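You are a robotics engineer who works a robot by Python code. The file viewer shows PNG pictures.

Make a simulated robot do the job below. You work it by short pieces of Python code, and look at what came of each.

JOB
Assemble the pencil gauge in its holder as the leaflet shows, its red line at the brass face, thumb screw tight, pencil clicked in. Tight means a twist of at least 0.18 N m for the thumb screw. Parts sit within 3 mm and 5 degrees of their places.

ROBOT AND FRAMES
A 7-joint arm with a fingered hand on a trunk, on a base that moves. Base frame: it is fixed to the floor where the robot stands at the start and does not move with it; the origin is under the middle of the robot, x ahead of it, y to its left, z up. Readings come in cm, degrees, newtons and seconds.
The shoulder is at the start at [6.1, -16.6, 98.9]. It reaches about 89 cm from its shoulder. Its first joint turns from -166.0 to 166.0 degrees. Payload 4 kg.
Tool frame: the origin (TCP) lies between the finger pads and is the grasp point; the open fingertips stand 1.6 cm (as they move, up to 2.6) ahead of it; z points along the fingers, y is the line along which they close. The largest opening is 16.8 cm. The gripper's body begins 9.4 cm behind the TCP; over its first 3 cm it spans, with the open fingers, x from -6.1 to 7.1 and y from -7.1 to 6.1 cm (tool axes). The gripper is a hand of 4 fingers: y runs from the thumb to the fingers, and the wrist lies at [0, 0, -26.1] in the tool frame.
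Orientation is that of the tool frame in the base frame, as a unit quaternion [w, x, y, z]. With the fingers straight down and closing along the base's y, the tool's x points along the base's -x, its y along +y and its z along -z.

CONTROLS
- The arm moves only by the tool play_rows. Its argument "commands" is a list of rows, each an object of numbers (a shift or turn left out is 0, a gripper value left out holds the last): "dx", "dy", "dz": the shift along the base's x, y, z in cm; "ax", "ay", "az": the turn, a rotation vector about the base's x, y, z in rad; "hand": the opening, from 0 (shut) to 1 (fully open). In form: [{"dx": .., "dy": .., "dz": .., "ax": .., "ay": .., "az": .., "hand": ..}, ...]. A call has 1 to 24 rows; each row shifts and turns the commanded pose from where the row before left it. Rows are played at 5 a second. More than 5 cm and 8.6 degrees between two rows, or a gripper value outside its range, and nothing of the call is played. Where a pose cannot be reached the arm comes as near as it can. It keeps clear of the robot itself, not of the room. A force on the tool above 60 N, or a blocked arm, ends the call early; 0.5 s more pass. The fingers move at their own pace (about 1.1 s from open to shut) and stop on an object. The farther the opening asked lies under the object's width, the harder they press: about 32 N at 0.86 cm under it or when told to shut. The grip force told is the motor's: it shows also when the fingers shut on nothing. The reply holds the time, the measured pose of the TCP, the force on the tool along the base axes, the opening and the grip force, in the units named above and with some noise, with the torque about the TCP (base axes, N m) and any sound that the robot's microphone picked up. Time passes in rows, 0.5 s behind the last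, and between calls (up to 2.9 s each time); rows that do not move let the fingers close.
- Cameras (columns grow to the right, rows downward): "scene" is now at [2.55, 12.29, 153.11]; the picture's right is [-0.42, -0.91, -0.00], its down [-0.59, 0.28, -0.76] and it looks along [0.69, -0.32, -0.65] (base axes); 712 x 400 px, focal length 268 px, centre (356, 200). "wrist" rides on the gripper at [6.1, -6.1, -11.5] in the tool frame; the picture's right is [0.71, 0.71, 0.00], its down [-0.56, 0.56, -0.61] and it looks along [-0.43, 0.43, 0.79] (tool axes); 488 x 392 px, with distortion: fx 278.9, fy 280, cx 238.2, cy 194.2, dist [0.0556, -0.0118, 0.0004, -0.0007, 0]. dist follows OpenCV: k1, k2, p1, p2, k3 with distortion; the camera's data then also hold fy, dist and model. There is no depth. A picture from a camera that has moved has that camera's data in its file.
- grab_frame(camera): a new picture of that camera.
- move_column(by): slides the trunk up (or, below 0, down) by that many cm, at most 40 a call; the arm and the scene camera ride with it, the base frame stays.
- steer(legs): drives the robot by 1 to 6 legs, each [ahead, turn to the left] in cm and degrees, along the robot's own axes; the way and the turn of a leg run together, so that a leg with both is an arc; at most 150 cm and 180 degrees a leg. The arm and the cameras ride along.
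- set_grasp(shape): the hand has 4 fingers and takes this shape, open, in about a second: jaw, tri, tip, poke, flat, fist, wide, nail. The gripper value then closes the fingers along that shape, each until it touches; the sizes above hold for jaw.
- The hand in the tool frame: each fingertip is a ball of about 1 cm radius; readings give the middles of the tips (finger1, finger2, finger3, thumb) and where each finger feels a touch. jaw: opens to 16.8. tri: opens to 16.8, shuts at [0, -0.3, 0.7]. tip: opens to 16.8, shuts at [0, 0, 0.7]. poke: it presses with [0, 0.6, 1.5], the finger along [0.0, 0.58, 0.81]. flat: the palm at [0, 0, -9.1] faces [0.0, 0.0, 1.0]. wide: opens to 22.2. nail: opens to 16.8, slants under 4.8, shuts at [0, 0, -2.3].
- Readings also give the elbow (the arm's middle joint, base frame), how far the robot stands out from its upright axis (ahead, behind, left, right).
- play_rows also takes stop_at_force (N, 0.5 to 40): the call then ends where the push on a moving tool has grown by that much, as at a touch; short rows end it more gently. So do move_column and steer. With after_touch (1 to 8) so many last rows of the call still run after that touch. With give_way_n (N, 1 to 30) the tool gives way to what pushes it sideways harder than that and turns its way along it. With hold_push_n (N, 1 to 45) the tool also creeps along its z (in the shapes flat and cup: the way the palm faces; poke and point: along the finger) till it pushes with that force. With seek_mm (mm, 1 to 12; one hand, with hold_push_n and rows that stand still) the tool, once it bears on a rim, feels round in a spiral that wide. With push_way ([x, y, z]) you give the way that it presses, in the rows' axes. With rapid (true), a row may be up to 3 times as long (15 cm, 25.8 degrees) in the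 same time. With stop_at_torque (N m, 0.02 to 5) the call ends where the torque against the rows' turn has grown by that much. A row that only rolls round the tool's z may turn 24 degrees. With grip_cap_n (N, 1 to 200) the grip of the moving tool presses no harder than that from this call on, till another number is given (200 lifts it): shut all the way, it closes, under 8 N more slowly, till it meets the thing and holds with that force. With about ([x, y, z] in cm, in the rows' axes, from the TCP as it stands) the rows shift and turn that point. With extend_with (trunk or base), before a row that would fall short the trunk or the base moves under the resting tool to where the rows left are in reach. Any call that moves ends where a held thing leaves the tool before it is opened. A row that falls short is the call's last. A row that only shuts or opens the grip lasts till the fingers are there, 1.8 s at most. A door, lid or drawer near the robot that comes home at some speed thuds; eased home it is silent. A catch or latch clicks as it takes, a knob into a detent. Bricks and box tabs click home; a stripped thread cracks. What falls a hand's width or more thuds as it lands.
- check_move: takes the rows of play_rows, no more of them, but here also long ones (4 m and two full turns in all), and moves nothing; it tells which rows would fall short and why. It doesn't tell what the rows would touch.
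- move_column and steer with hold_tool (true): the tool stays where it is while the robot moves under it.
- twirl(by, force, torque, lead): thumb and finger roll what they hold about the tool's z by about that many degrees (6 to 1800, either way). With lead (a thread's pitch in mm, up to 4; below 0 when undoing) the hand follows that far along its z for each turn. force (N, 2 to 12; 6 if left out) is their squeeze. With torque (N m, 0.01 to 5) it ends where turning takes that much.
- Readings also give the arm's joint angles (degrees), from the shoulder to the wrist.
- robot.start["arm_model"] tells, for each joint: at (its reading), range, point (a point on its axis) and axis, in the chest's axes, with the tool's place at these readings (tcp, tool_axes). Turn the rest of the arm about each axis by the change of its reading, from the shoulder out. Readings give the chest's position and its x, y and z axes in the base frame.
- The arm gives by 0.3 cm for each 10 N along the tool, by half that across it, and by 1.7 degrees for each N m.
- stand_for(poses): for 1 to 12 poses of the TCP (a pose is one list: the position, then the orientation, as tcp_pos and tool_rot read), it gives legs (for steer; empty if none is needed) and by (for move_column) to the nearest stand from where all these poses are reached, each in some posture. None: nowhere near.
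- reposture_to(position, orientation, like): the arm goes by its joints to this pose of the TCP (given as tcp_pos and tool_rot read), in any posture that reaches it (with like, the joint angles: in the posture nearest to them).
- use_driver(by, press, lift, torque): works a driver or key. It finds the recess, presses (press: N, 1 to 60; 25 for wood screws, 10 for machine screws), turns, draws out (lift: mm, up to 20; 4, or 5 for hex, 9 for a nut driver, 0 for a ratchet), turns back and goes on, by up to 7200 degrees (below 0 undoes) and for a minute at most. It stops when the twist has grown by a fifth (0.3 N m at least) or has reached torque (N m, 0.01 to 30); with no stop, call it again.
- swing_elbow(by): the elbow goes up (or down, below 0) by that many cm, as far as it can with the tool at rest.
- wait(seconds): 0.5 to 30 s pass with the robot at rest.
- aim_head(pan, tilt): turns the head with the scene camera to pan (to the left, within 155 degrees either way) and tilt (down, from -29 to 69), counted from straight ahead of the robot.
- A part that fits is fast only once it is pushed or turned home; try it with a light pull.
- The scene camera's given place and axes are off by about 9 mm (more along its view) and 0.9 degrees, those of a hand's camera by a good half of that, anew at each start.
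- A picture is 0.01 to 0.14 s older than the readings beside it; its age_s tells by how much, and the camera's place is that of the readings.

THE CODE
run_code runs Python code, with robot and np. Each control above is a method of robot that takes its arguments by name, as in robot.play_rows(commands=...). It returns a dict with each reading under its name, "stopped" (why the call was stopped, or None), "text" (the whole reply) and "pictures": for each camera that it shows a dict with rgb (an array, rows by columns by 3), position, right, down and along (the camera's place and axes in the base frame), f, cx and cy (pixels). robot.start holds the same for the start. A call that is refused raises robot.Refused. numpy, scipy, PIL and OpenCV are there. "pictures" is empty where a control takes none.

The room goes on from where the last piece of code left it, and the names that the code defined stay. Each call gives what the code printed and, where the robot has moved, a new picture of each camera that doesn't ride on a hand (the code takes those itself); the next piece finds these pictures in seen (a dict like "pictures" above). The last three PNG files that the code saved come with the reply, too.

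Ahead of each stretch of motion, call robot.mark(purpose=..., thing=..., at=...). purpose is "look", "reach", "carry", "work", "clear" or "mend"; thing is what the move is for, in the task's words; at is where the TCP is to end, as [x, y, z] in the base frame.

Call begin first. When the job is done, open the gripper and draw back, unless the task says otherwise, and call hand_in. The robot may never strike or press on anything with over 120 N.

Request:
begin()

```text
The code runs in /workdir/runs/start0.
clock: 0.0
tcp_pos: [22.69, -40.22, 112.04]
tool_rot: [0.0, 0.0, 1.0, 0.0]
force: [0.6, -0.1, -0.2]
moment: [0.01, -0.02, 0.02]
gripper_width: 16.78
grip_force: 0.0
shape: jaw
fingertips: [[9.33, -0.07, 0.67], [0.02, 9.32, 0.68], [-9.22, -0.06, 0.71], [0.07, -9.33, 0.7]]
joint angles: [89.8, -35.1, -6.8, 94.5, -0.1, 92.4, -144.6]
elbow: [6.31, -16.99, 133.44]
trunk travel left (down, up): [-55.3, 3.7]
robot x, y, heading: [0.16, -0.0, 0.1]
stands out: [33.3, 25.5, 26.7, 50.7]
chest position: [-0.01, -0.05, 107.06]
chest axes: [[1.0, 0.0, 0.0], [0.0, 1.0, 0.0001], [0.0, -0.0001, 1.0]]
head pan, tilt: [-25.1, 40.4]
at 0 s; pictures: scene
```

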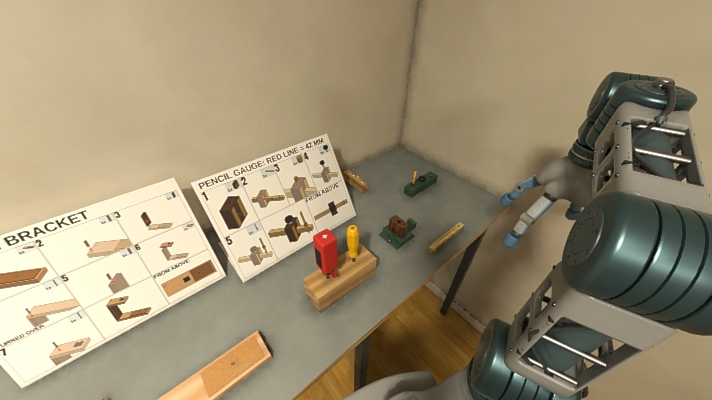

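```python
import numpy as np, cv2
from PIL import Image
print(robot.start.keys())
print(robot.start['arm_model'])
p=robot.start['pictures']['scene']
print({k:v for k,v in p.items() if k!='rgb'})
def save(rgb,name,box=None,s=1):
    im=Image.fromarray(rgb)
    if box: im=im.crop(box)
    im=im.resize((int(im.width*s),int(im.height*s)),Image.LANCZOS)
    im.save(name)
save(p['rgb'],'a.png',(180,120,380,290),6)
save(p['rgb'],'b.png',(330,140,490,280),7)
r=robot.grab_frame(camera='wrist')
print(r.keys())
w=r['pictures']['wrist']
print({k:v for k,v in w.items() if k!='rgb'})
save(w['rgb'],'c.png',None,2)
```

```text
dict_keys(['stopped', 'text', 'clock', 'tcp_pos', 'tool_rot', 'force', 'moment', 'gripper_width', 'grip_force', 'shape', 'fingertips', 'joint angles', 'elbow', 'trunk travel left (down, up)', 'robot x, y, heading', 'stands out', 'chest position', 'chest axes', 'head pan, tilt', 'pictures', 'arm_model'])
{'at': [89.79, -35.11, -6.84, 94.45, -0.12, 92.39, -144.57], 'range': [[-164.0, 164.0], [-135.0, 135.0], [-84.0, 118.0], [2.0, 147.0], [-84.0, 84.0], [-115.0, 115.0], [-172.0, 172.0]], 'point': [[6.0, 0.01, -15.97], [6.06, -16.59, -7.97], [6.07, -16.59, 0.01], [6.32, -16.96, 26.48], [18.46, -34.08, 30.95], [22.79, -40.17, 31.26], [22.79, -40.17, 24.26]], 'axis': [[0.0, -0.0001, -1.0], [0.0, -0.0001, -1.0], [0.8159, 0.5781, -0.0001], [0.8159, 0.5781, -0.0001], [0.024, -0.034, -0.9991], [0.8148, 0.5798, -0.0002], [-0.0001, -0.0001, -1.0]], 'slides': [False, False, False, False, False, False, False], 'tcp': [22.79, -40.18, 5.18], 'tool_axes': [[-1.0, -0.0001, 0.0001], [-0.0001, 1.0, -0.0001], [-0.0001, -0.0001, -1.0]]}
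{'position': array([  2.55,  12.29, 153.11]), 'right': array([-4.240e-01, -9.056e-01, -1.000e-04]), 'down': array([-0.5873,  0.2751, -0.7612]), 'along': array([ 0.6894, -0.3227, -0.6485]), 'f': 268.5, 'cx': 356.0, 'cy': 200.0, 'age_s': 0.02}
dict_keys(['stopped', 'text', 'taken', 'pictures'])
{'position': array([ 16.81, -46.27, 123.55]), 'right': array([-7.074e-01,  7.068e-01, -3.000e-04]), 'down': array([0.5572, 0.5579, 0.615 ]), 'along': array([ 0.4349,  0.4348, -0.7885]), 'f': 278.9, 'cx': 238.2, 'cy': 194.2, 'fy': 280.0, 'dist': array([ 0.0556, -0.0118,  0.0004, -0.0007,  0.    ]), 'model': 'radial', 'age_s': 0.029}
at 0 s; pictures: a.png, b.png, c.png
```

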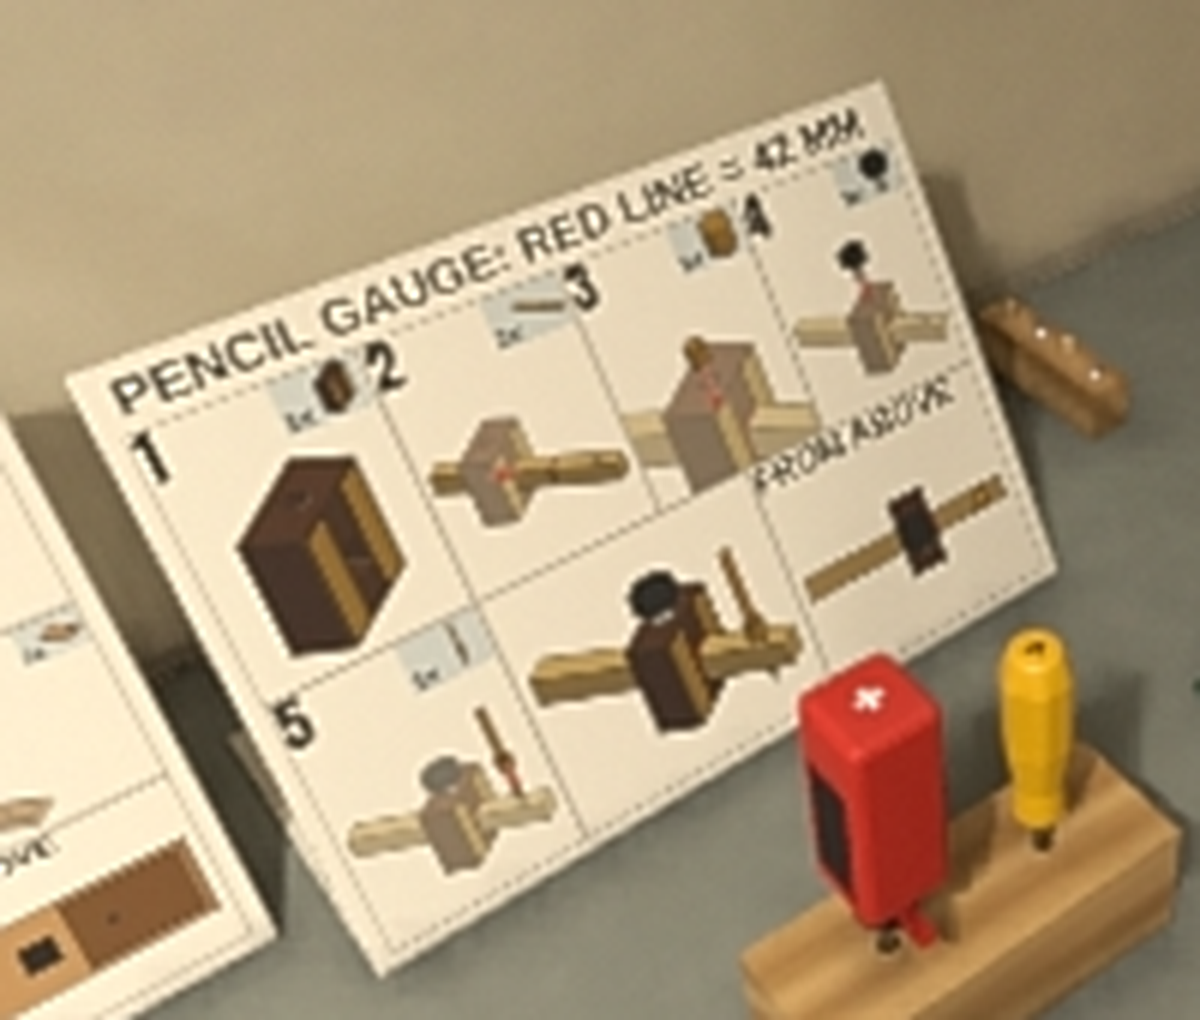

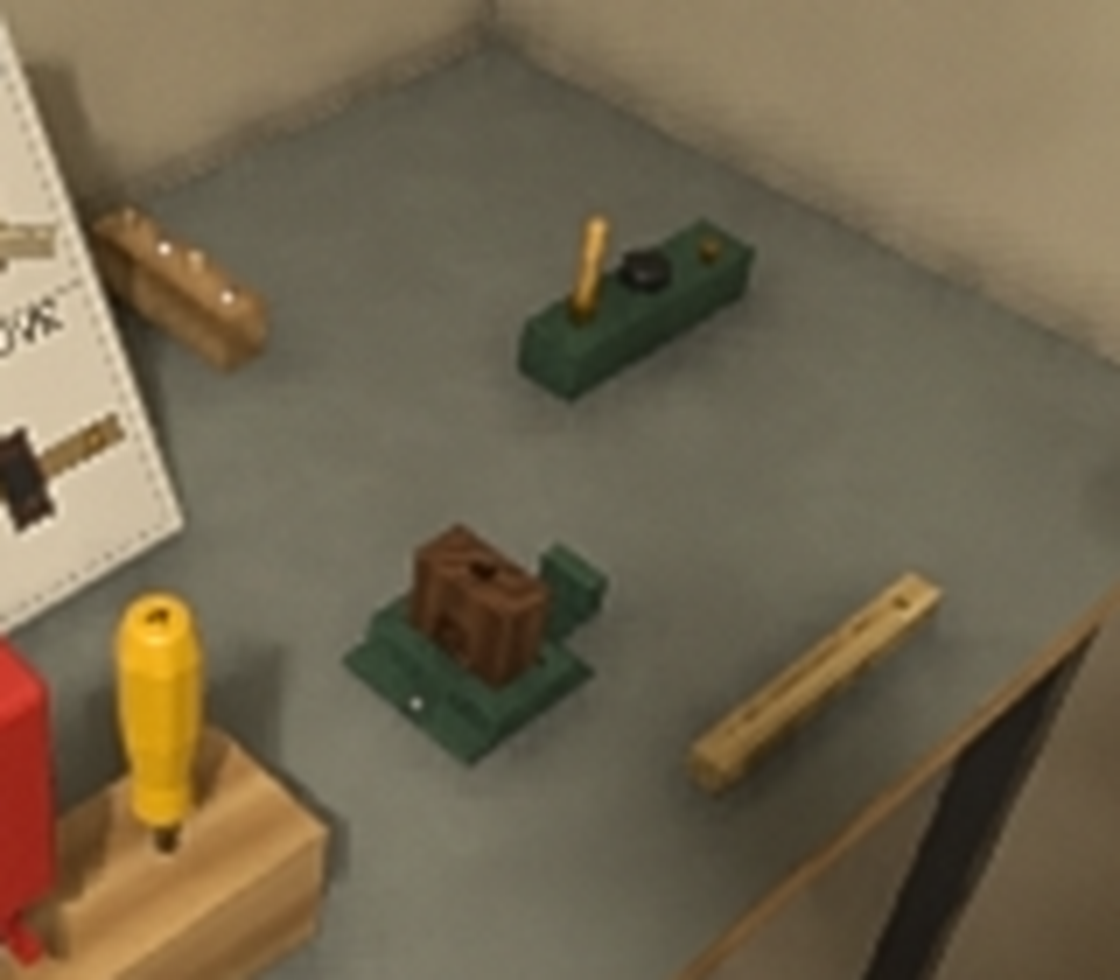

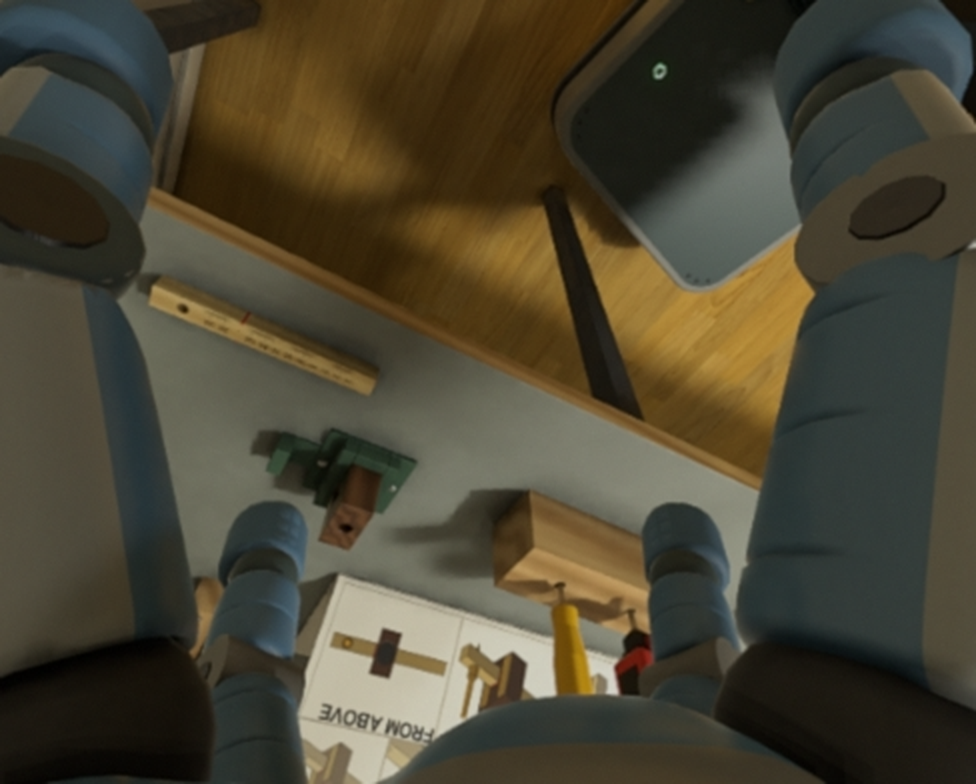

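```python
from scipy.spatial.transform import Rotation as Rot
def grab(cam,n=6):
    ps=[robot.grab_frame(camera=cam)['pictures'][cam] for i in range(n)]
    p=dict(ps[-1]); p['rgb']=np.mean([q['rgb'].astype(float) for q in ps],0).round().astype(np.uint8)
    for k in ['position','right','down','along']:
        p[k]=np.mean([q[k] for q in ps],0)
    return p
def camR(p):
    M=np.array([p['right'],p['down'],p['along']],float)
    U,S,Vt=np.linalg.svd(M); return U@Vt
def camK(p): return np.array([[p['f'],0,p['cx']],[0,p.get('fy',p['f']),p['cy']],[0,0,1.]])
def ray(p,u,v):
    d=p.get('dist',np.zeros(5))
    x=cv2.undistortPoints(np.array([[[u,v]]],float),camK(p),np.array(d,float))[0,0]
    r=camR(p).T@np.array([x[0],x[1],1]); return r/np.linalg.norm(r)
def proj(p,X):
    X=np.atleast_2d(np.array(X,float)); Xc=(X-p['position'])@camR(p).T
    uv,_=cv2.projectPoints(Xc,np.zeros(3),np.zeros(3),camK(p),np.array(p.get('dist',np.zeros(5)),float))
    return uv[:,0]
def onz(p,u,v,z):
    r=ray(p,u,v); return p['position']+r*(z-p['position'][2])/r[2]
def tri(obs):
    A=np.zeros((3,3));b=np.zeros(3)
    for p,u,v in obs:
        r=ray(p,u,v);M=np.eye(3)-np.outer(r,r);A+=M;b+=M@p['position']
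    X=np.linalg.solve(A,b)
    return X,[np.round(proj(p,X)[0]-[u,v],1) for p,u,v in obs]
def crop(p,name,box,s,grid=True,gamma=1.0,pts=None):
    rgb=p['rgb'] if isinstance(p,dict) else p
    if gamma!=1: rgb=(255*(rgb/255.)**gamma).astype(np.uint8)
    x0,y0,x1,y1=box
    im=cv2.resize(rgb[y0:y1,x0:x1],None,fx=s,fy=s,interpolation=cv2.INTER_CUBIC)
    im=np.ascontiguousarray(im)
    if grid:
        st=10 if (x1-x0)<=200 else 50
        for x in range((x0//st+1)*st,x1,st):
            X=int((x-x0+0.5)*s); cv2.line(im,(X,0),(X,8),(255,255,0),1); cv2.putText(im,str(x),(X-12,22),0,0.4,(255,255,0),1)
        for y in range((y0//st+1)*st,y1,st):
            Y=int((y-y0+0.5)*s); cv2.line(im,(0,Y),(8,Y),(255,255,0),1); cv2.putText(im,str(y),(10,Y+4),0,0.4,(255,255,0),1)
    if pts is not None:
        for u,v in pts:
            cv2.drawMarker(im,(int(round((u-x0+0.5)*s)),int(round((v-y0+0.5)*s))),(0,255,255),cv2.MARKER_CROSS,9,1)
    Image.fromarray(im).save(name)
np.set_printoptions(precision=2,suppress=True)
S0=grab('scene',12); W0=grab('wrist',12)
crop(S0,'a.png',(370,160,480,260),10,gamma=0.8)
crop(W0,'b.png',(60,120,230,290),6,gamma=0.7)
crop(S0,'c.png',(185,125,365,290),6,grid=False)
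# rough
for n,a,b in [('hole',(330+485/7,140+570/7),(346/2,527/2)),('beamhole',(330+901/7,140+602/7),(182/2,308/2)),('screw',(330+416/7,140+703/7),(394/2,489/2))]:
    print(n,tri([(S0,a[0]-.5,a[1]-.5),(W0,b[0]-.5,b[1]-.5)]))
```

```text
hole (array([ 52.64, -26.34,  92.06]), [array([-0.1, -1. ]), array([ 1.3, -1.5])])
beamhole (array([ 46.32, -46.75,  87.11]), [array([-0.3, -1.3]), array([ 2.4, -2.2])])
screw (array([ 51.66, -22.61,  85.85]), [array([-0.3, -1.3]), array([ 1.5, -1.8])])
at 0 s; pictures: a.png, b.png, c.png
```

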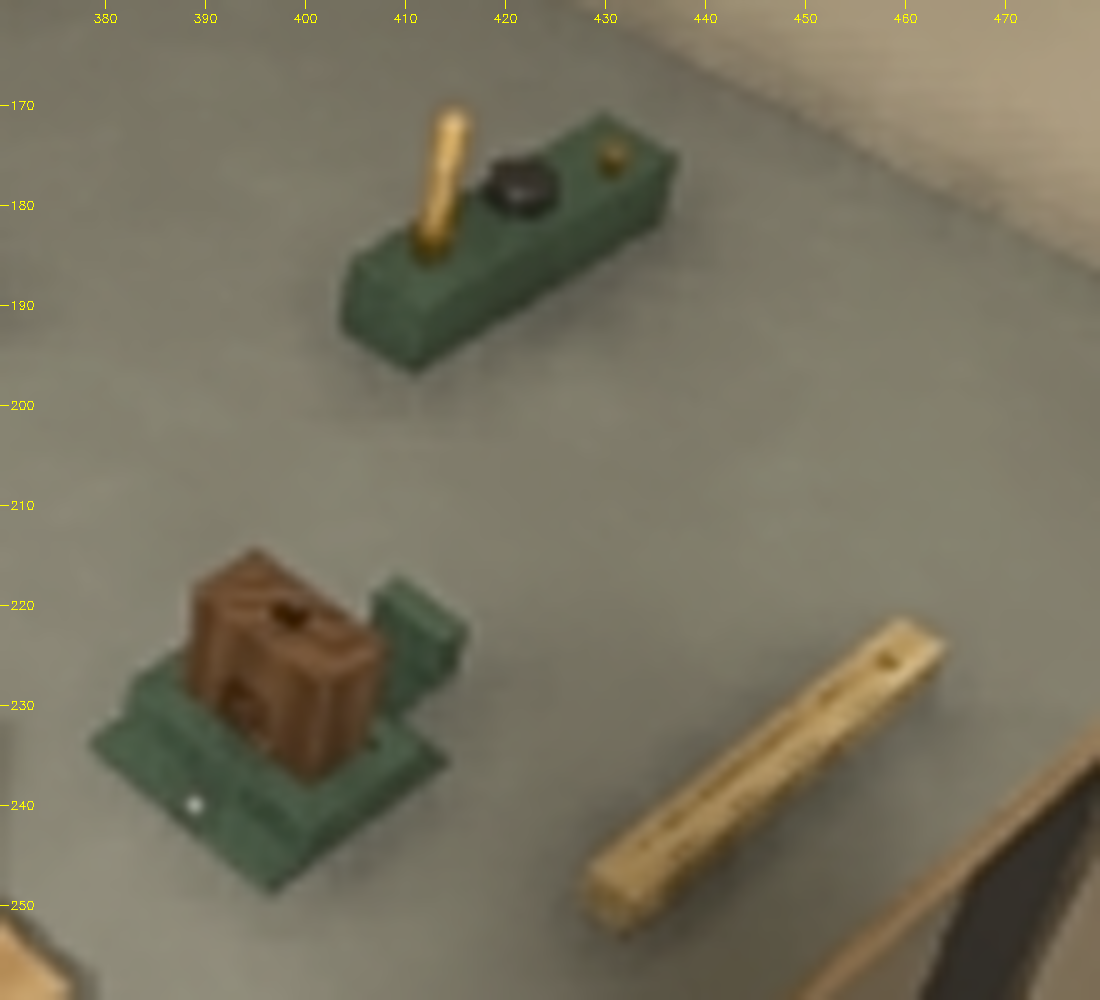

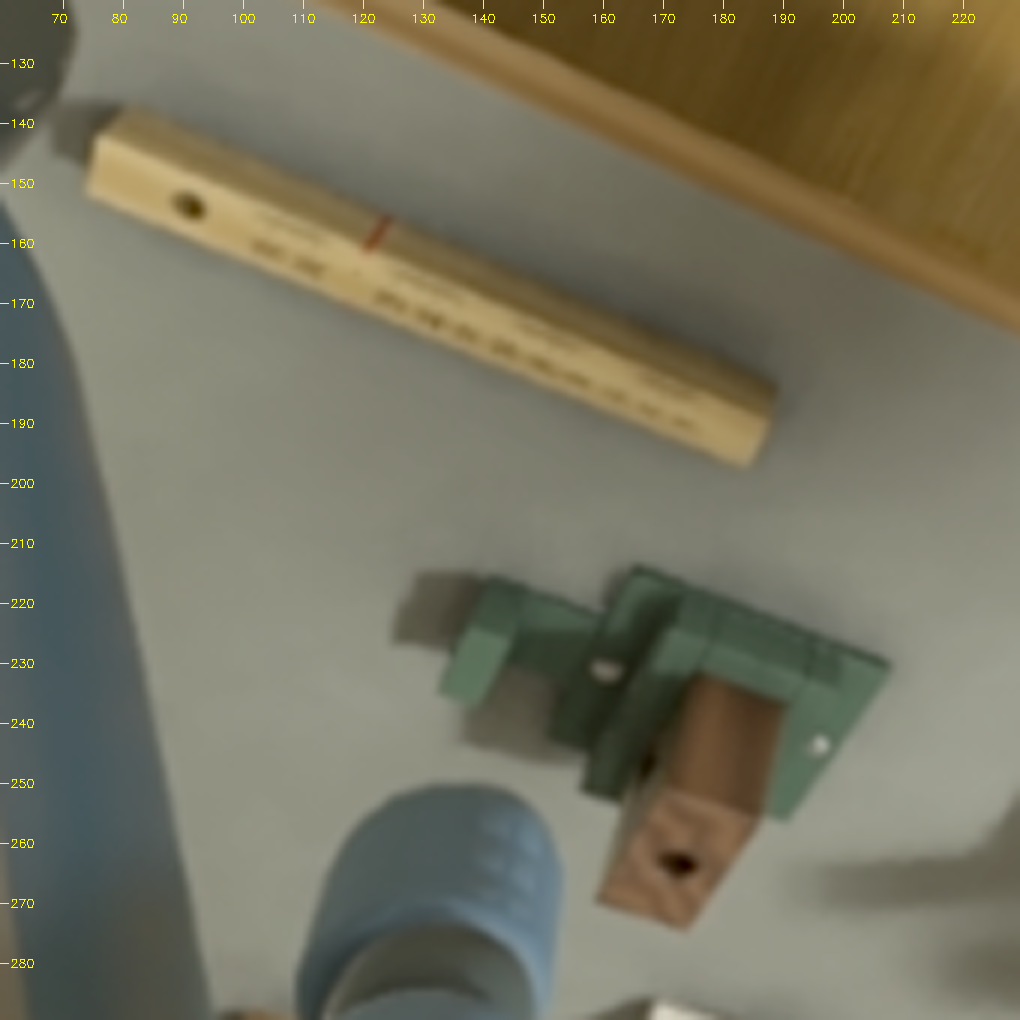

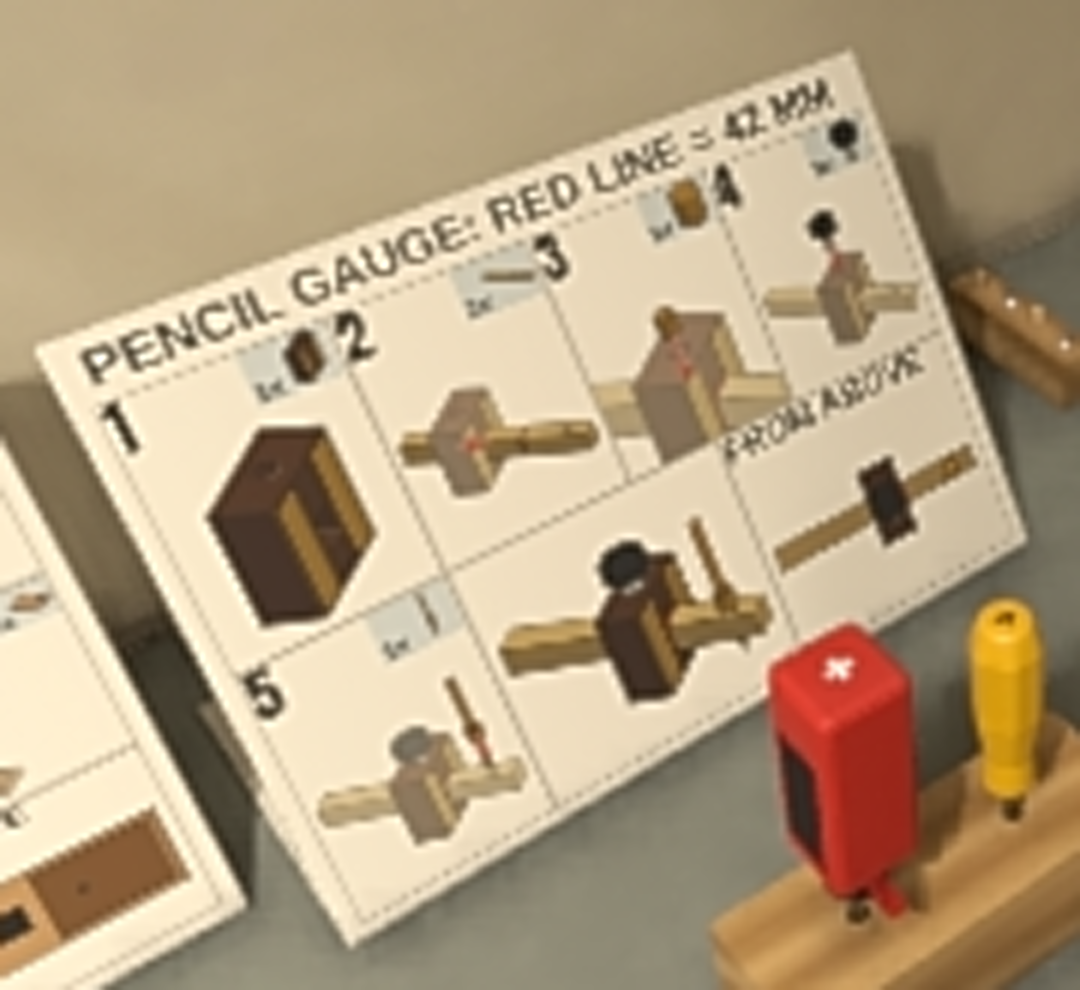

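```python
pairs={'beam_top_far_end_x+':((459.6,221.3),(73.8,151.5)),'beam_top_far_end_x-':((464.2,224),(76.3,142.3)),
'beam_top_near_x+':((428,246.5),(184,197.2)),'beam_top_near_x-':((433.5,250),(187.6,190)),
'stock_a':((395,214.4),(159,269.8)),'stock_b':((388.8,218.7),(173.8,274.4)),'stock_c':((401.7,227),(186,256)),'stock_d':((408,222.7),(171,251.5)),
'plate':((396.7,248.8),(207.8,230.5)),'plate2':((378.5,234),(190.8,256.3)),'plate3':((414.3,235.6),(165.5,214)),
'rest1':((409,217),(132.7,235)),'rest2':((416.3,222),(140.5,223.5))}
for n,(a,b) in pairs.items(): print(n,tri([(S0,*a),(W0,*b)]))
for n,a,z in [('pencil base',(412.3,184),88.5),('screw',(421.7,178),90),('pad',(430.8,175),89),('rack bottom',(411,196.6),85.3),('rackb2',(403.5,192.5),85.3),('rackb3',(435.7,181.5),85.3),('corner',(400,146),85.3),('wall',(490,193),85.3),('leaflet R',(355,216),85.3),('leaflet L',(244,282),85.3),('block',(376,258),91),('block2',(304,280),91),('edge',(449,259),85.3),('edge2',(310,385),85.3),('edge3',(490,228),85.3)]:
    print(n,onz(S0,*a,z))
print(tri([(S0,357.5,255.5+4),(W0,560/2,587/2)]))
crop(S0,'a.png',(280,100,560,330),4)
crop(W0,'b.png',(130,270,340,392),5,gamma=0.8)
```

```text
beam_top_far_end_x+ (array([ 47.66, -48.55,  87.16]), [array([-0.3, -1.3]), array([ 2.5, -2.1])])
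beam_top_far_end_x- (array([ 45.9 , -48.97,  87.27]), [array([-0.3, -1.3]), array([ 2.6, -2.2])])
beam_top_near_x+ (array([ 43.45, -32.01,  86.71]), [array([-0.5, -1.5]), array([ 2. , -2.2])])
beam_top_near_x- (array([ 41.57, -32.62,  86.91]), [array([-0.6, -1.8]), array([ 2.5, -2.7])])
stock_a (array([ 55.84, -26.88,  92.03]), [array([-0.1, -1. ]), array([ 1.4, -1.6])])
stock_b (array([ 55.16, -24.12,  91.87]), [array([-0.1, -1.3]), array([ 1.6, -1.8])])
stock_c (array([ 49.88, -25.72,  91.93]), [array([-0.1, -0.6]), array([ 0.8, -0.9])])
stock_d (array([ 50.43, -28.4 ,  92.21]), [array([-0.1, -0.6]), array([ 0.8, -0.9])])
plate (array([ 47.71, -23.2 ,  85.35]), [array([-0.4, -1.3]), array([ 1.5, -1.8])])
plate2 (array([ 55.61, -20.89,  85.59]), [array([-0.2, -1.2]), array([ 1.4, -1.6])])
plate3 (array([ 49.87, -31.47,  85.52]), [array([-0.3, -1.1]), array([ 1.5, -1.6])])
rest1 (array([ 56.39, -33.43,  87.63]), [array([-0.1, -0.9]), array([ 1.4, -1.4])])
rest2 (array([ 52.96, -34.09,  87.81]), [array([-0.1, -0.6]), array([ 0.9, -0.9])])
pencil base [ 70.62 -44.37  88.5 ]
screw [ 70.78 -48.74  90.  ]
pad [ 72.02 -54.37  89.  ]
rack bottom [ 67.29 -42.02  85.3 ]
rackb2 [ 70.74 -40.75  85.3 ]
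rackb3 [ 71.26 -57.16  85.3 ]
corner [103.56 -59.76  85.3 ]
wall [ 55.73 -72.03  85.3 ]
leaflet R [ 66.66 -17.32  85.3 ]
leaflet L [55.43 23.   85.3 ]
block [ 43.12 -12.98  91.  ]
block2 [44.88  7.65 91.  ]
edge [ 36.92 -35.58  85.3 ]
edge2 [23.21 13.56 85.3 ]
edge3 [ 41.35 -57.2   85.3 ]
(array([44.06, -7.46, 93.13]), [array([-0.4, -1.9]), array([ 1.7, -2.3])])
at 0 s; pictures: a.png, b.png
```

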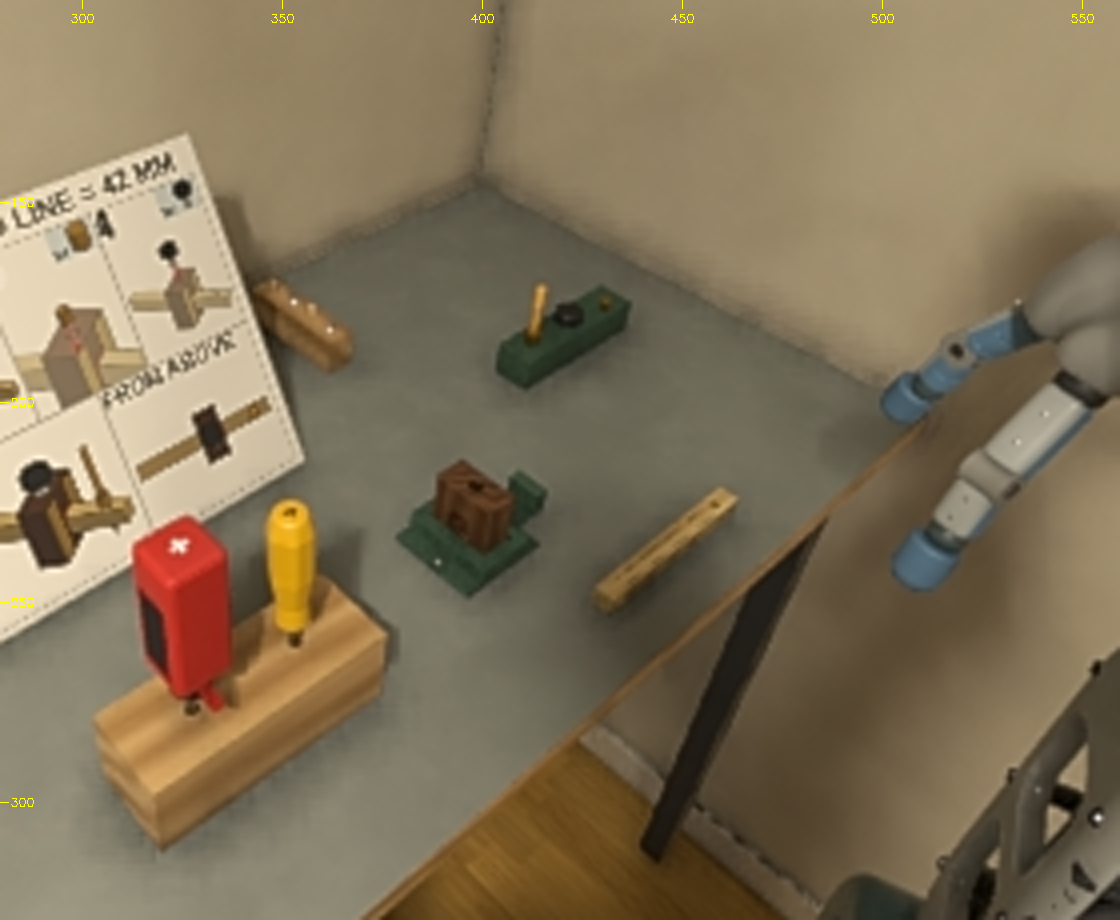

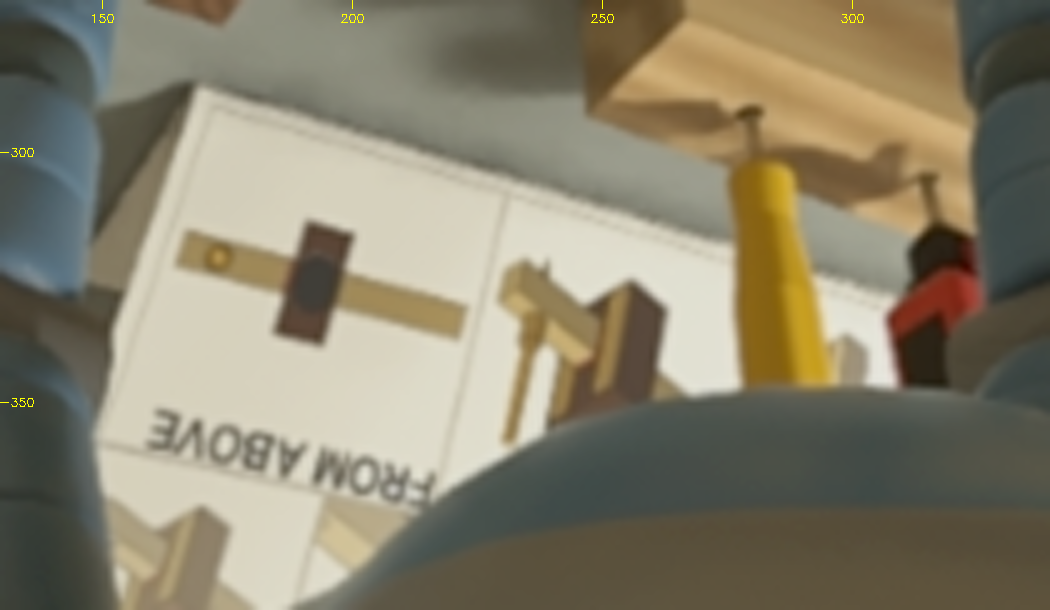

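```python
print('leg foot',onz(W0,553/2,188/2,0), onz(S0,443,314,0))
print('leg2 foot',onz(W0,255/2,12/2,0))
print(tri([(W0,255/2,12/2),(S0,443,314)]))
for z in (20,30): print('base',onz(W0,690/2,290/2,z),onz(W0,556/2,110/2,z))
print('leg top',onz(W0,612/2,408/2,80),onz(S0,362,343,80),onz(S0,478,238,80))
print('edge',onz(W0,152/2,188/2,84),onz(W0,760/2,478/2,84))
print('skirting',onz(S0,426,283,3),onz(S0,484,327,3),onz(W0,180/2,190/2,0),onz(W0,205/2,48/2,0))
def Rdown(yaw,tilt=0):
    # yaw (deg) about base z from the start pose
    return Rot.from_euler('z',yaw,degrees=True)*Rot.from_quat([0,1,0,0])
def q(R): 
    x=R.as_quat(); return [x[3],x[0],x[1],x[2]]
def Rq(qq): return Rot.from_quat([qq[1],qq[2],qq[3],qq[0]])
# look direction of camera in base = 45deg+yaw ; beam direction = 105 deg -> yaw=60
poses=[[46.3,-46.2,87.6]+q(Rdown(60)),[57,-42,90]+q(Rdown(60)),[54,-31.5,90]+q(Rdown(60)),[72,-54.4,90]+q(Rdown(15)),[72,-54.4,100]+q(Rdown(15)),[70.6,-44.4,104]+q(Rdown(15)),[52.8,-26.3,95]+q(Rdown(15))]
r=robot.stand_for(poses=poses); print(r)
save(S0['rgb'],'a.png',None,2)
```

```text
leg foot [34.03 -5.41  0.  ] [ 50.24 -66.39   0.  ]
leg2 foot [ 52.43 -67.29   0.  ]
(array([ 52.08, -67.74,  -2.47]), [array([ 1.5, -2.6]), array([-1.1, -1.6])])
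base [24.8  23.78 20.  ] [ 22.66 -21.51  20.  ]
base [24.03 17.02 30.  ] [ 22.1 -23.9  30. ]
leg top [ 32.87 -10.75  80.  ] [28.02 -1.34 80.  ] [ 42.53 -54.92  80.  ]
edge [ 42.1  -52.66  84.  ] [26.41  3.9  84.  ]
skirting [ 70.03 -68.17   3.  ] [ 33.73 -80.63   3.  ] [ 91.97 -61.91   0.  ] [ 63.98 -70.86   0.  ]
{'stopped': None, 'text': 'legs: [[0.0, -68.2], [40.39, 0.0], [0.0, 98.2]]\nby: 0.0', 'legs': [[0.0, -68.2], [40.39, 0.0], [0.0, 98.2]], 'by': 0.0, 'pictures': {}}
at 0 s; pictures: scene, a.png
```

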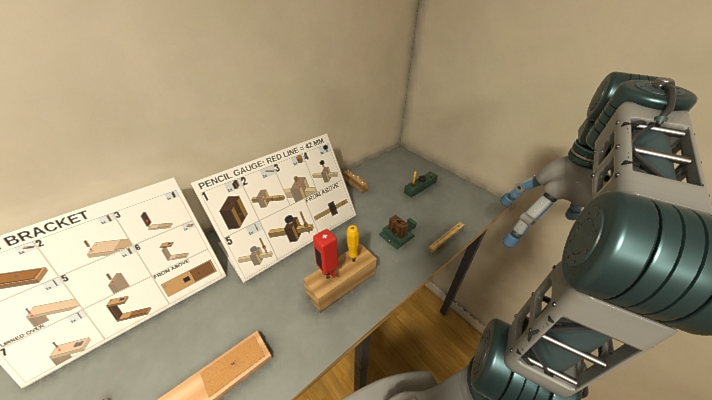

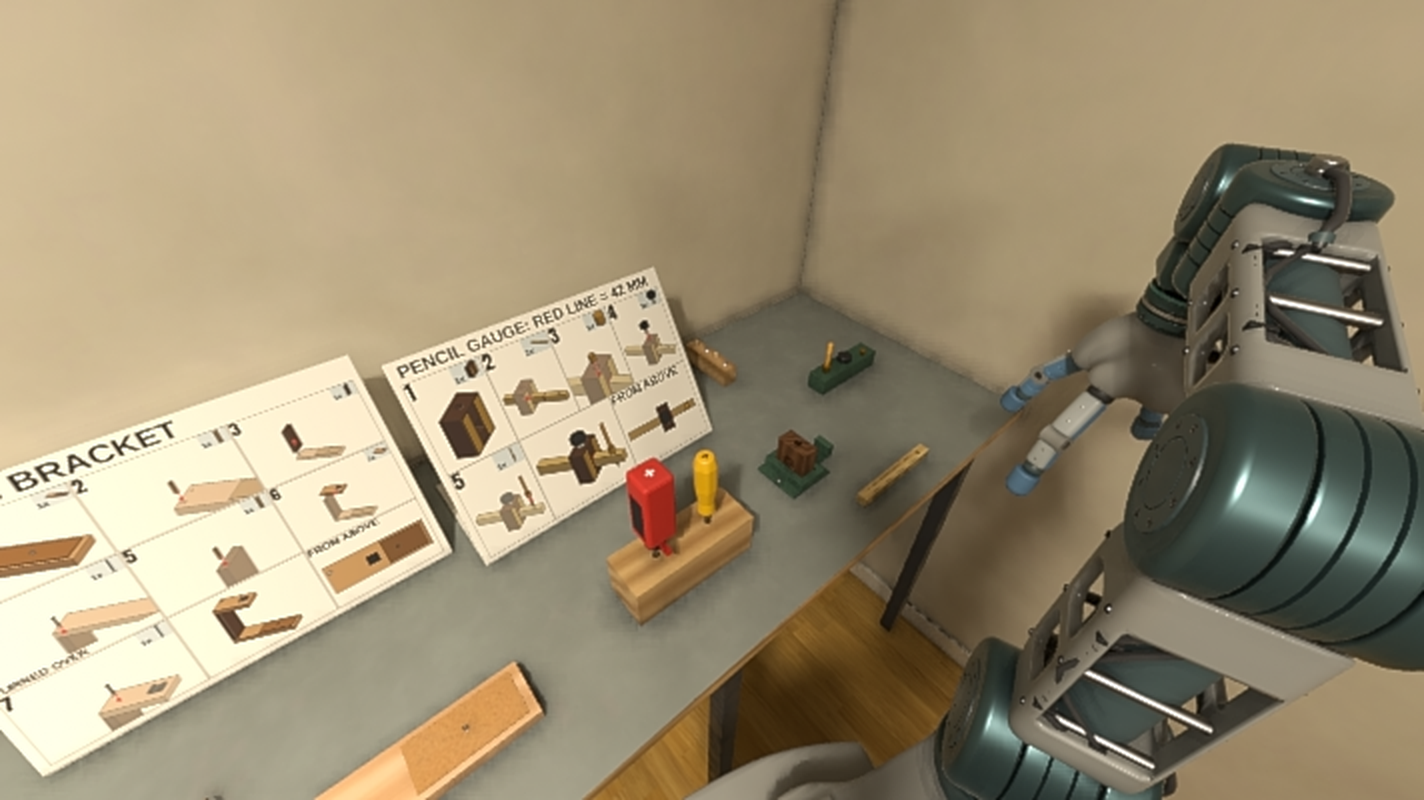

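```python
from scipy.optimize import least_squares
AM=robot.start['arm_model']
q0=np.array(AM['at']);PT=np.array(AM['point']);AX=np.array(AM['axis']);RG=np.array(AM['range'])
def fk(qq,pts=False):
    R=np.eye(3);t=np.zeros(3);P=[]
    for i in range(7):
        P.append(R@PT[i]+t)
        Ri=Rot.from_rotvec(AX[i]/np.linalg.norm(AX[i])*np.radians(qq[i]-q0[i])).as_matrix()
        t=t+R@(PT[i]-Ri@PT[i]);R=R@Ri
    p=R@np.array(AM['tcp'])+t;Rt=R@np.array(AM['tool_axes']).T
    return (p,Rt,np.array(P)) if pts else (p,Rt)
def tolocal(st,p,R):
    Rz=Rot.from_euler('z',-st[2],degrees=True)
    return Rz.apply(np.array(p)-[st[0],st[1],0]),Rz*R
def ik(p,R,qs,ch=107.06):
    def f(x):
        a,b=fk(x);return np.r_[a-(p-[0,0,ch]),30*(Rot.from_matrix(b)*R.inv()).as_rotvec(),0.002*(x-qs)]
    s=least_squares(f,np.clip(qs,RG[:,0]+.1,RG[:,1]-.1),bounds=(RG[:,0],RG[:,1]));return s.x,np.linalg.norm(s.fun[:6])
tg=[('pre',[48,-52,102],60),('beam',[46.3,-46.2,87.6],60),('ins0',[57,-42,90],60),('ins1',[54,-31.5,90],60),('pad',[72,-54.4,90],60),('padup',[72,-54.4,100],60),('stock',[52.8,-26.3,95],60),('screw',[71,-49,91],105),('penup',[70.6,-44.4,104],105)]
def rows_between(p0,R0,p1,R1):
    d=np.array(p1)-p0;rv=(R1*R0.inv()).as_rotvec()
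    return dict(dx=d[0],dy=d[1],dz=d[2],ax=rv[0],ay=rv[1],az=rv[2])
for st in [(8,-32,-75),(8,-32,-45),(8,-32,0)]:
    print(st);qs=q0.copy();rows=[];pp=np.array(robot.start['tcp_pos']);RR=Rq(robot.start['tool_rot'])
    for n,p,y in tg:
        pl,Rl=tolocal(st,p,Rdown(y));qs,e=ik(pl,Rl,qs);print(' ',n,qs.round(0),round(e,2))
        rows.append(rows_between(pp,RR,pl,Rl));pp,RR=pl,Rl
    try: print(robot.check_move(commands=rows)['text'])
    except robot.Refused as e: print(e)
```

```text
(8, -32, -75)
  pre [  17.  -95.   15.   89.   -0.   76. -146.] 0.0
  beam [  21. -108.   26.  103.   -0.   51. -138.] 0.0
  ins0 [   2.  -92.   36.   82.   -0.   62. -135.] 0.0
  ins1 [  -3. -101.   35.   83.   -0.   62. -121.] 0.0
  pad [ -22.  -49.   56.   47.   -0.   77. -154.] 0.0
  padup [ -31.  -39.   50.   38.    0.   92. -156.] 0.0
  stock [ -15.  -96.   28.   84.    0.   68. -113.] 0.0
  screw [ -14.  -60.   68.   22.  -30.   90. -165.] 0.0
  penup [ -50.  -21.   35.   55.  -27.   90. -172.] 0.01
every row is in reach
fingertips at the last pose, as now bent (base frame): [[37.6, 57.3, 103.3], [28.3, 48.0, 103.3], [19.0, 57.3, 103.3], [28.3, 66.6, 103.3]]
(8, -32, -45)
  pre [  39.  -85.    4.  102.   -0.   73. -149.] 0.0
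  beam [  41.  -97.   16.  119.   -0.   45. -139.] 0.0
  ins0 [  26.  -85.   26.   98.   -0.   56. -136.] 0.0
  ins1 [  20.  -95.   25.  100.   -0.   55. -120.] 0.0
  pad [  10.  -50.   49.   60.   -0.   72. -155.] 0.0
  padup [   4.  -43.   43.   50.   -0.   87. -156.] 0.0
  stock [  14.  -96.   21.   95.   -0.   64. -113.] 0.0
  screw [  25.  -69.   68.   22.  -34.   90. -162.] 0.0
  penup [  -3.  -42.   35.   55.  -24.   90. -171.] 0.01
would fall short: row 8 (row 8: joint 7 at its end (1 is at the shoulder); short by 8.0 cm and 13.0 degrees; another posture of the arm reaches the last pose; with extend_with the robot looks for a place from which the rows are in reach)
fingertips at the last pose, as now bent (base frame): [[61.2, 30.9, 103.3], [48.5, 27.5, 103.3], [45.1, 40.2, 103.3], [57.8, 43.6, 103.3]]
(8, -32, 0)
  pre [  71.  -62.   -7.  115.   -0.   72. -159.] 0.0
  beam [  69.  -72.    3.  136.   -0.   41. -147.] 0.0
  ins0 [  57.  -64.   14.  116.   -0.   50. -143.] 0.0
  ins1 [  50.  -74.   10.  121.   -0.   49. -126.] 0.0
  pad [  49.  -37.   42.   71.   -0.   67. -162.] 0.0
  padup [  45.  -32.   37.   60.   -0.   83. -163.] 0.0
  stock [  48.  -81.    7.  114.   -0.   59. -117.] 0.0
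  screw [  75.  -69.   68.   22.  -40.   90. -161.] 0.0
  penup [  49.  -45.   35.   55.  -30.   90. -170.] 0.01
would fall short: row 8 (row 8: joint 7 at its end (1 is at the shoulder); short by 9.6 cm and 15.0 degrees; another posture of the arm reaches the last pose; with extend_with the robot looks for a place from which the rows are in reach)
fingertips at the last pose, as now bent (base frame): [[65.1, -21.3, 103.3], [53.7, -14.8, 103.3], [60.3, -3.4, 103.3], [71.7, -10.0, 103.3]]
at 0 s; pictures: scene
```

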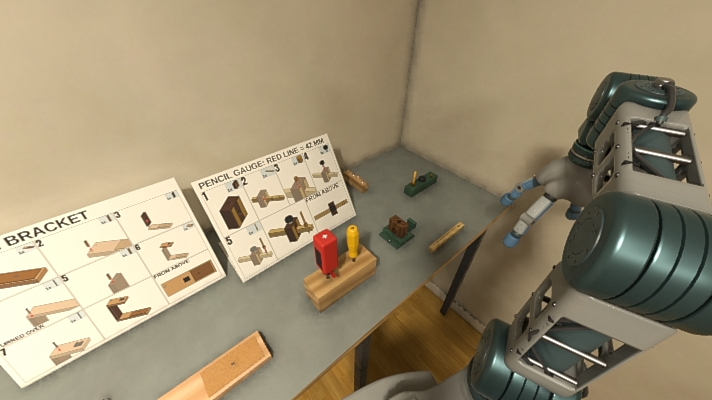

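```python
robot.mark(purpose='look',thing='floor on the way to the pencil gauge',at=list(robot.start['tcp_pos']))
r=robot.aim_head(pan=-125,tilt=58); print(r['text'])
```

```text
clock: 2.2
tcp_pos: [22.69, -40.22, 112.04]
tool_rot: [0.0, 0.0, 1.0, 0.0]
force: [-0.3, -0.9, -1.3]
moment: [-0.03, 0.02, 0.01]
gripper_width: 16.78
grip_force: 0.0
shape: jaw
fingertips: [[9.33, -0.07, 0.67], [0.02, 9.32, 0.68], [-9.22, -0.06, 0.71], [0.07, -9.33, 0.7]]
joint angles: [89.8, -35.1, -6.8, 94.5, -0.1, 92.4, -144.6]
elbow: [6.31, -16.99, 133.44]
trunk travel left (down, up): [-55.3, 3.7]
robot x, y, heading: [0.16, -0.0, 0.1]
stands out: [33.3, 25.5, 26.7, 50.7]
chest position: [-0.01, -0.05, 107.06]
chest axes: [[1.0, 0.0, 0.0], [0.0, 1.0, 0.0001], [0.0, -0.0001, 1.0]]
head pan, tilt: [-125.1, 57.9]
at 2 s; pictures: scene
```

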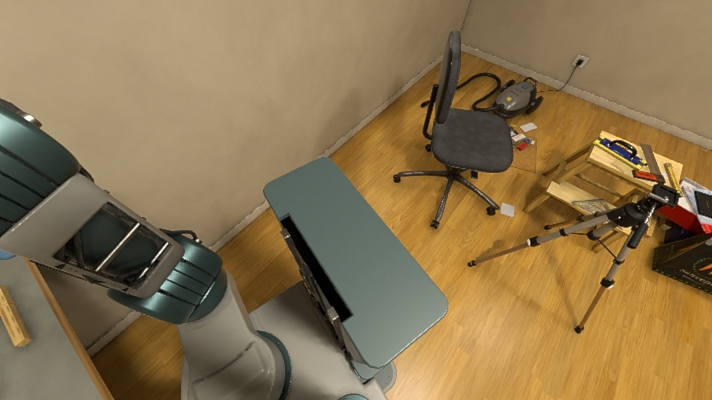

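```python
S1=seen['scene'];print({k:v for k,v in S1.items() if k!='rgb'})
for n,a,z in [('tripod1',(470,264),0),('tripod2',(578,330),0),('chair1',(435,226),0),('chair2',(397,179),0),('chair seat',(445,165),48),('chair back',(445,100),70),('wall',(335,150),0),('wall2',(95,350),0),('wall3',(440,62),0)]:
    print(n,onz(S1,*a,z))
for z in (110,120,125,130):print(z,[onz(S1,*a,z) for a in [(265,190),(328,157),(447,305),(375,367)]])
```

```text
{'position': array([-10.36,  10.09, 150.49]), 'right': array([-0.82,  0.57,  0.  ]), 'down': array([ 0.49,  0.69, -0.53]), 'along': array([-0.31, -0.43, -0.85]), 'f': 268.5, 'cx': 356.0, 'cy': 200.0, 'age_s': 0.023}
tripod1 [-93.27   6.22   0.  ]
tripod2 [-112.     61.41    0.  ]
chair1 [-93.89 -23.09   0.  ]
chair2 [-97.82 -64.77   0.  ]
chair seat [-94.65 -33.93  48.  ]
chair back [-104.27  -52.12   70.  ]
wall [ -77.11 -112.25    0.  ]
wall2 [ 89.9  -69.61   0.  ]
wall3 [-222.98 -149.96    0.  ]
110 [array([-12.62, -21.96, 110.  ]), array([-26.19, -22.07, 110.  ]), array([-25.41,  11.3 , 110.  ]), array([-12.43,  11.38, 110.  ])]
120 [array([-12.06, -14.04, 120.  ]), array([-22.28, -14.12, 120.  ]), array([-21.69,  11.  , 120.  ]), array([-11.92,  11.06, 120.  ])]
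125 [array([-11.78, -10.09, 125.  ]), array([-20.32, -10.15, 125.  ]), array([-19.83,  10.85, 125.  ]), array([-11.66,  10.9 , 125.  ])]
130 [array([-11.5 ,  -6.13, 130.  ]), array([-18.37,  -6.18, 130.  ]), array([-17.98,  10.7 , 130.  ]), array([-11.41,  10.74, 130.  ])]
at 2 s; pictures: none, as the robot has not moved
```

```python
robot.mark(purpose='reach',thing='beam of the pencil gauge',at=[-21.5,-67.5,112])
r=robot.steer(legs=[[-8,-69],[39,0]]); print(r['text'])
r=robot.aim_head(pan=55,tilt=55); print(r['text'])
```

```text
clock: 7.9
tcp_pos: [-22.81, -67.46, 112.14]
tool_rot: [0.0, 0.572, 0.82, 0.0]
force: [0.2, -0.8, -0.8]
moment: [0.01, 0.01, -0.01]
gripper_width: 16.78
grip_force: 0.0
shape: jaw
fingertips: [[9.33, -0.07, 0.67], [0.02, 9.32, 0.68], [-9.22, -0.06, 0.71], [0.07, -9.33, 0.7]]
joint angles: [89.8, -35.1, -6.8, 94.4, -0.2, 92.4, -144.5]
elbow: [-6.77, -44.1, 133.44]
trunk travel left (down, up): [-55.3, 3.7]
robot x, y, heading: [6.92, -32.27, -69.7]
stands out: [33.3, 26.3, 26.7, 50.7]
chest position: [7.07, -32.14, 106.89]
chest axes: [[0.3447, -0.9387, -0.0001], [0.9387, 0.3447, 0.0001], [-0.0001, -0.0002, 1.0]]
head pan, tilt: [-125.1, 57.9]
clock: 11.0
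tcp_pos: [-22.82, -67.44, 112.14]
tool_rot: [0.0, 0.572, 0.82, 0.0]
force: [-0.3, 0.7, -0.9]
moment: [0.02, 0.0, 0.03]
gripper_width: 16.78
grip_force: 0.2
shape: jaw
fingertips: [[9.33, -0.07, 0.67], [0.02, 9.32, 0.68], [-9.22, -0.06, 0.71], [0.07, -9.33, 0.7]]
joint angles: [89.8, -35.1, -6.8, 94.4, -0.1, 92.4, -144.6]
elbow: [-6.77, -44.1, 133.44]
trunk travel left (down, up): [-55.3, 3.7]
robot x, y, heading: [6.92, -32.27, -69.7]
stands out: [33.3, 26.3, 28.5, 50.7]
chest position: [7.07, -32.12, 106.89]
chest axes: [[0.3448, -0.9387, 0.0], [0.9387, 0.3448, 0.0001], [-0.0001, 0.0, 1.0]]
head pan, tilt: [55.0, 54.9]
at 11 s; pictures: scene
```

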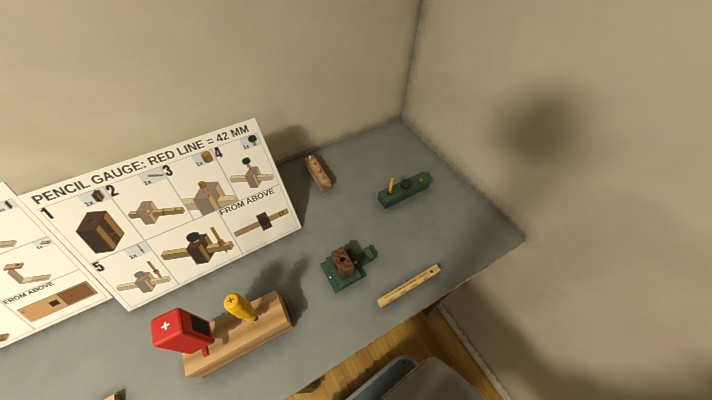

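```python
S2=grab('scene',12);print({k:v for k,v in S2.items() if k!='rgb'})
crop(S2,'a.png',(310,230,450,315),8,gamma=0.8)
crop(S2,'b.png',(365,160,445,220),12,gamma=0.8)
crop(S2,'c.png',(25,110,310,315),4,grid=False)
```

```text
{'position': array([ 27.97, -22.86, 150.9 ]), 'right': array([-0.26, -0.97,  0.  ]), 'down': array([-0.79,  0.21, -0.57]), 'along': array([ 0.56, -0.15, -0.82]), 'f': 268.5, 'cx': 356.0, 'cy': 200.0, 'age_s': 0.017}
at 11 s; pictures: a.png, b.png, c.png
```

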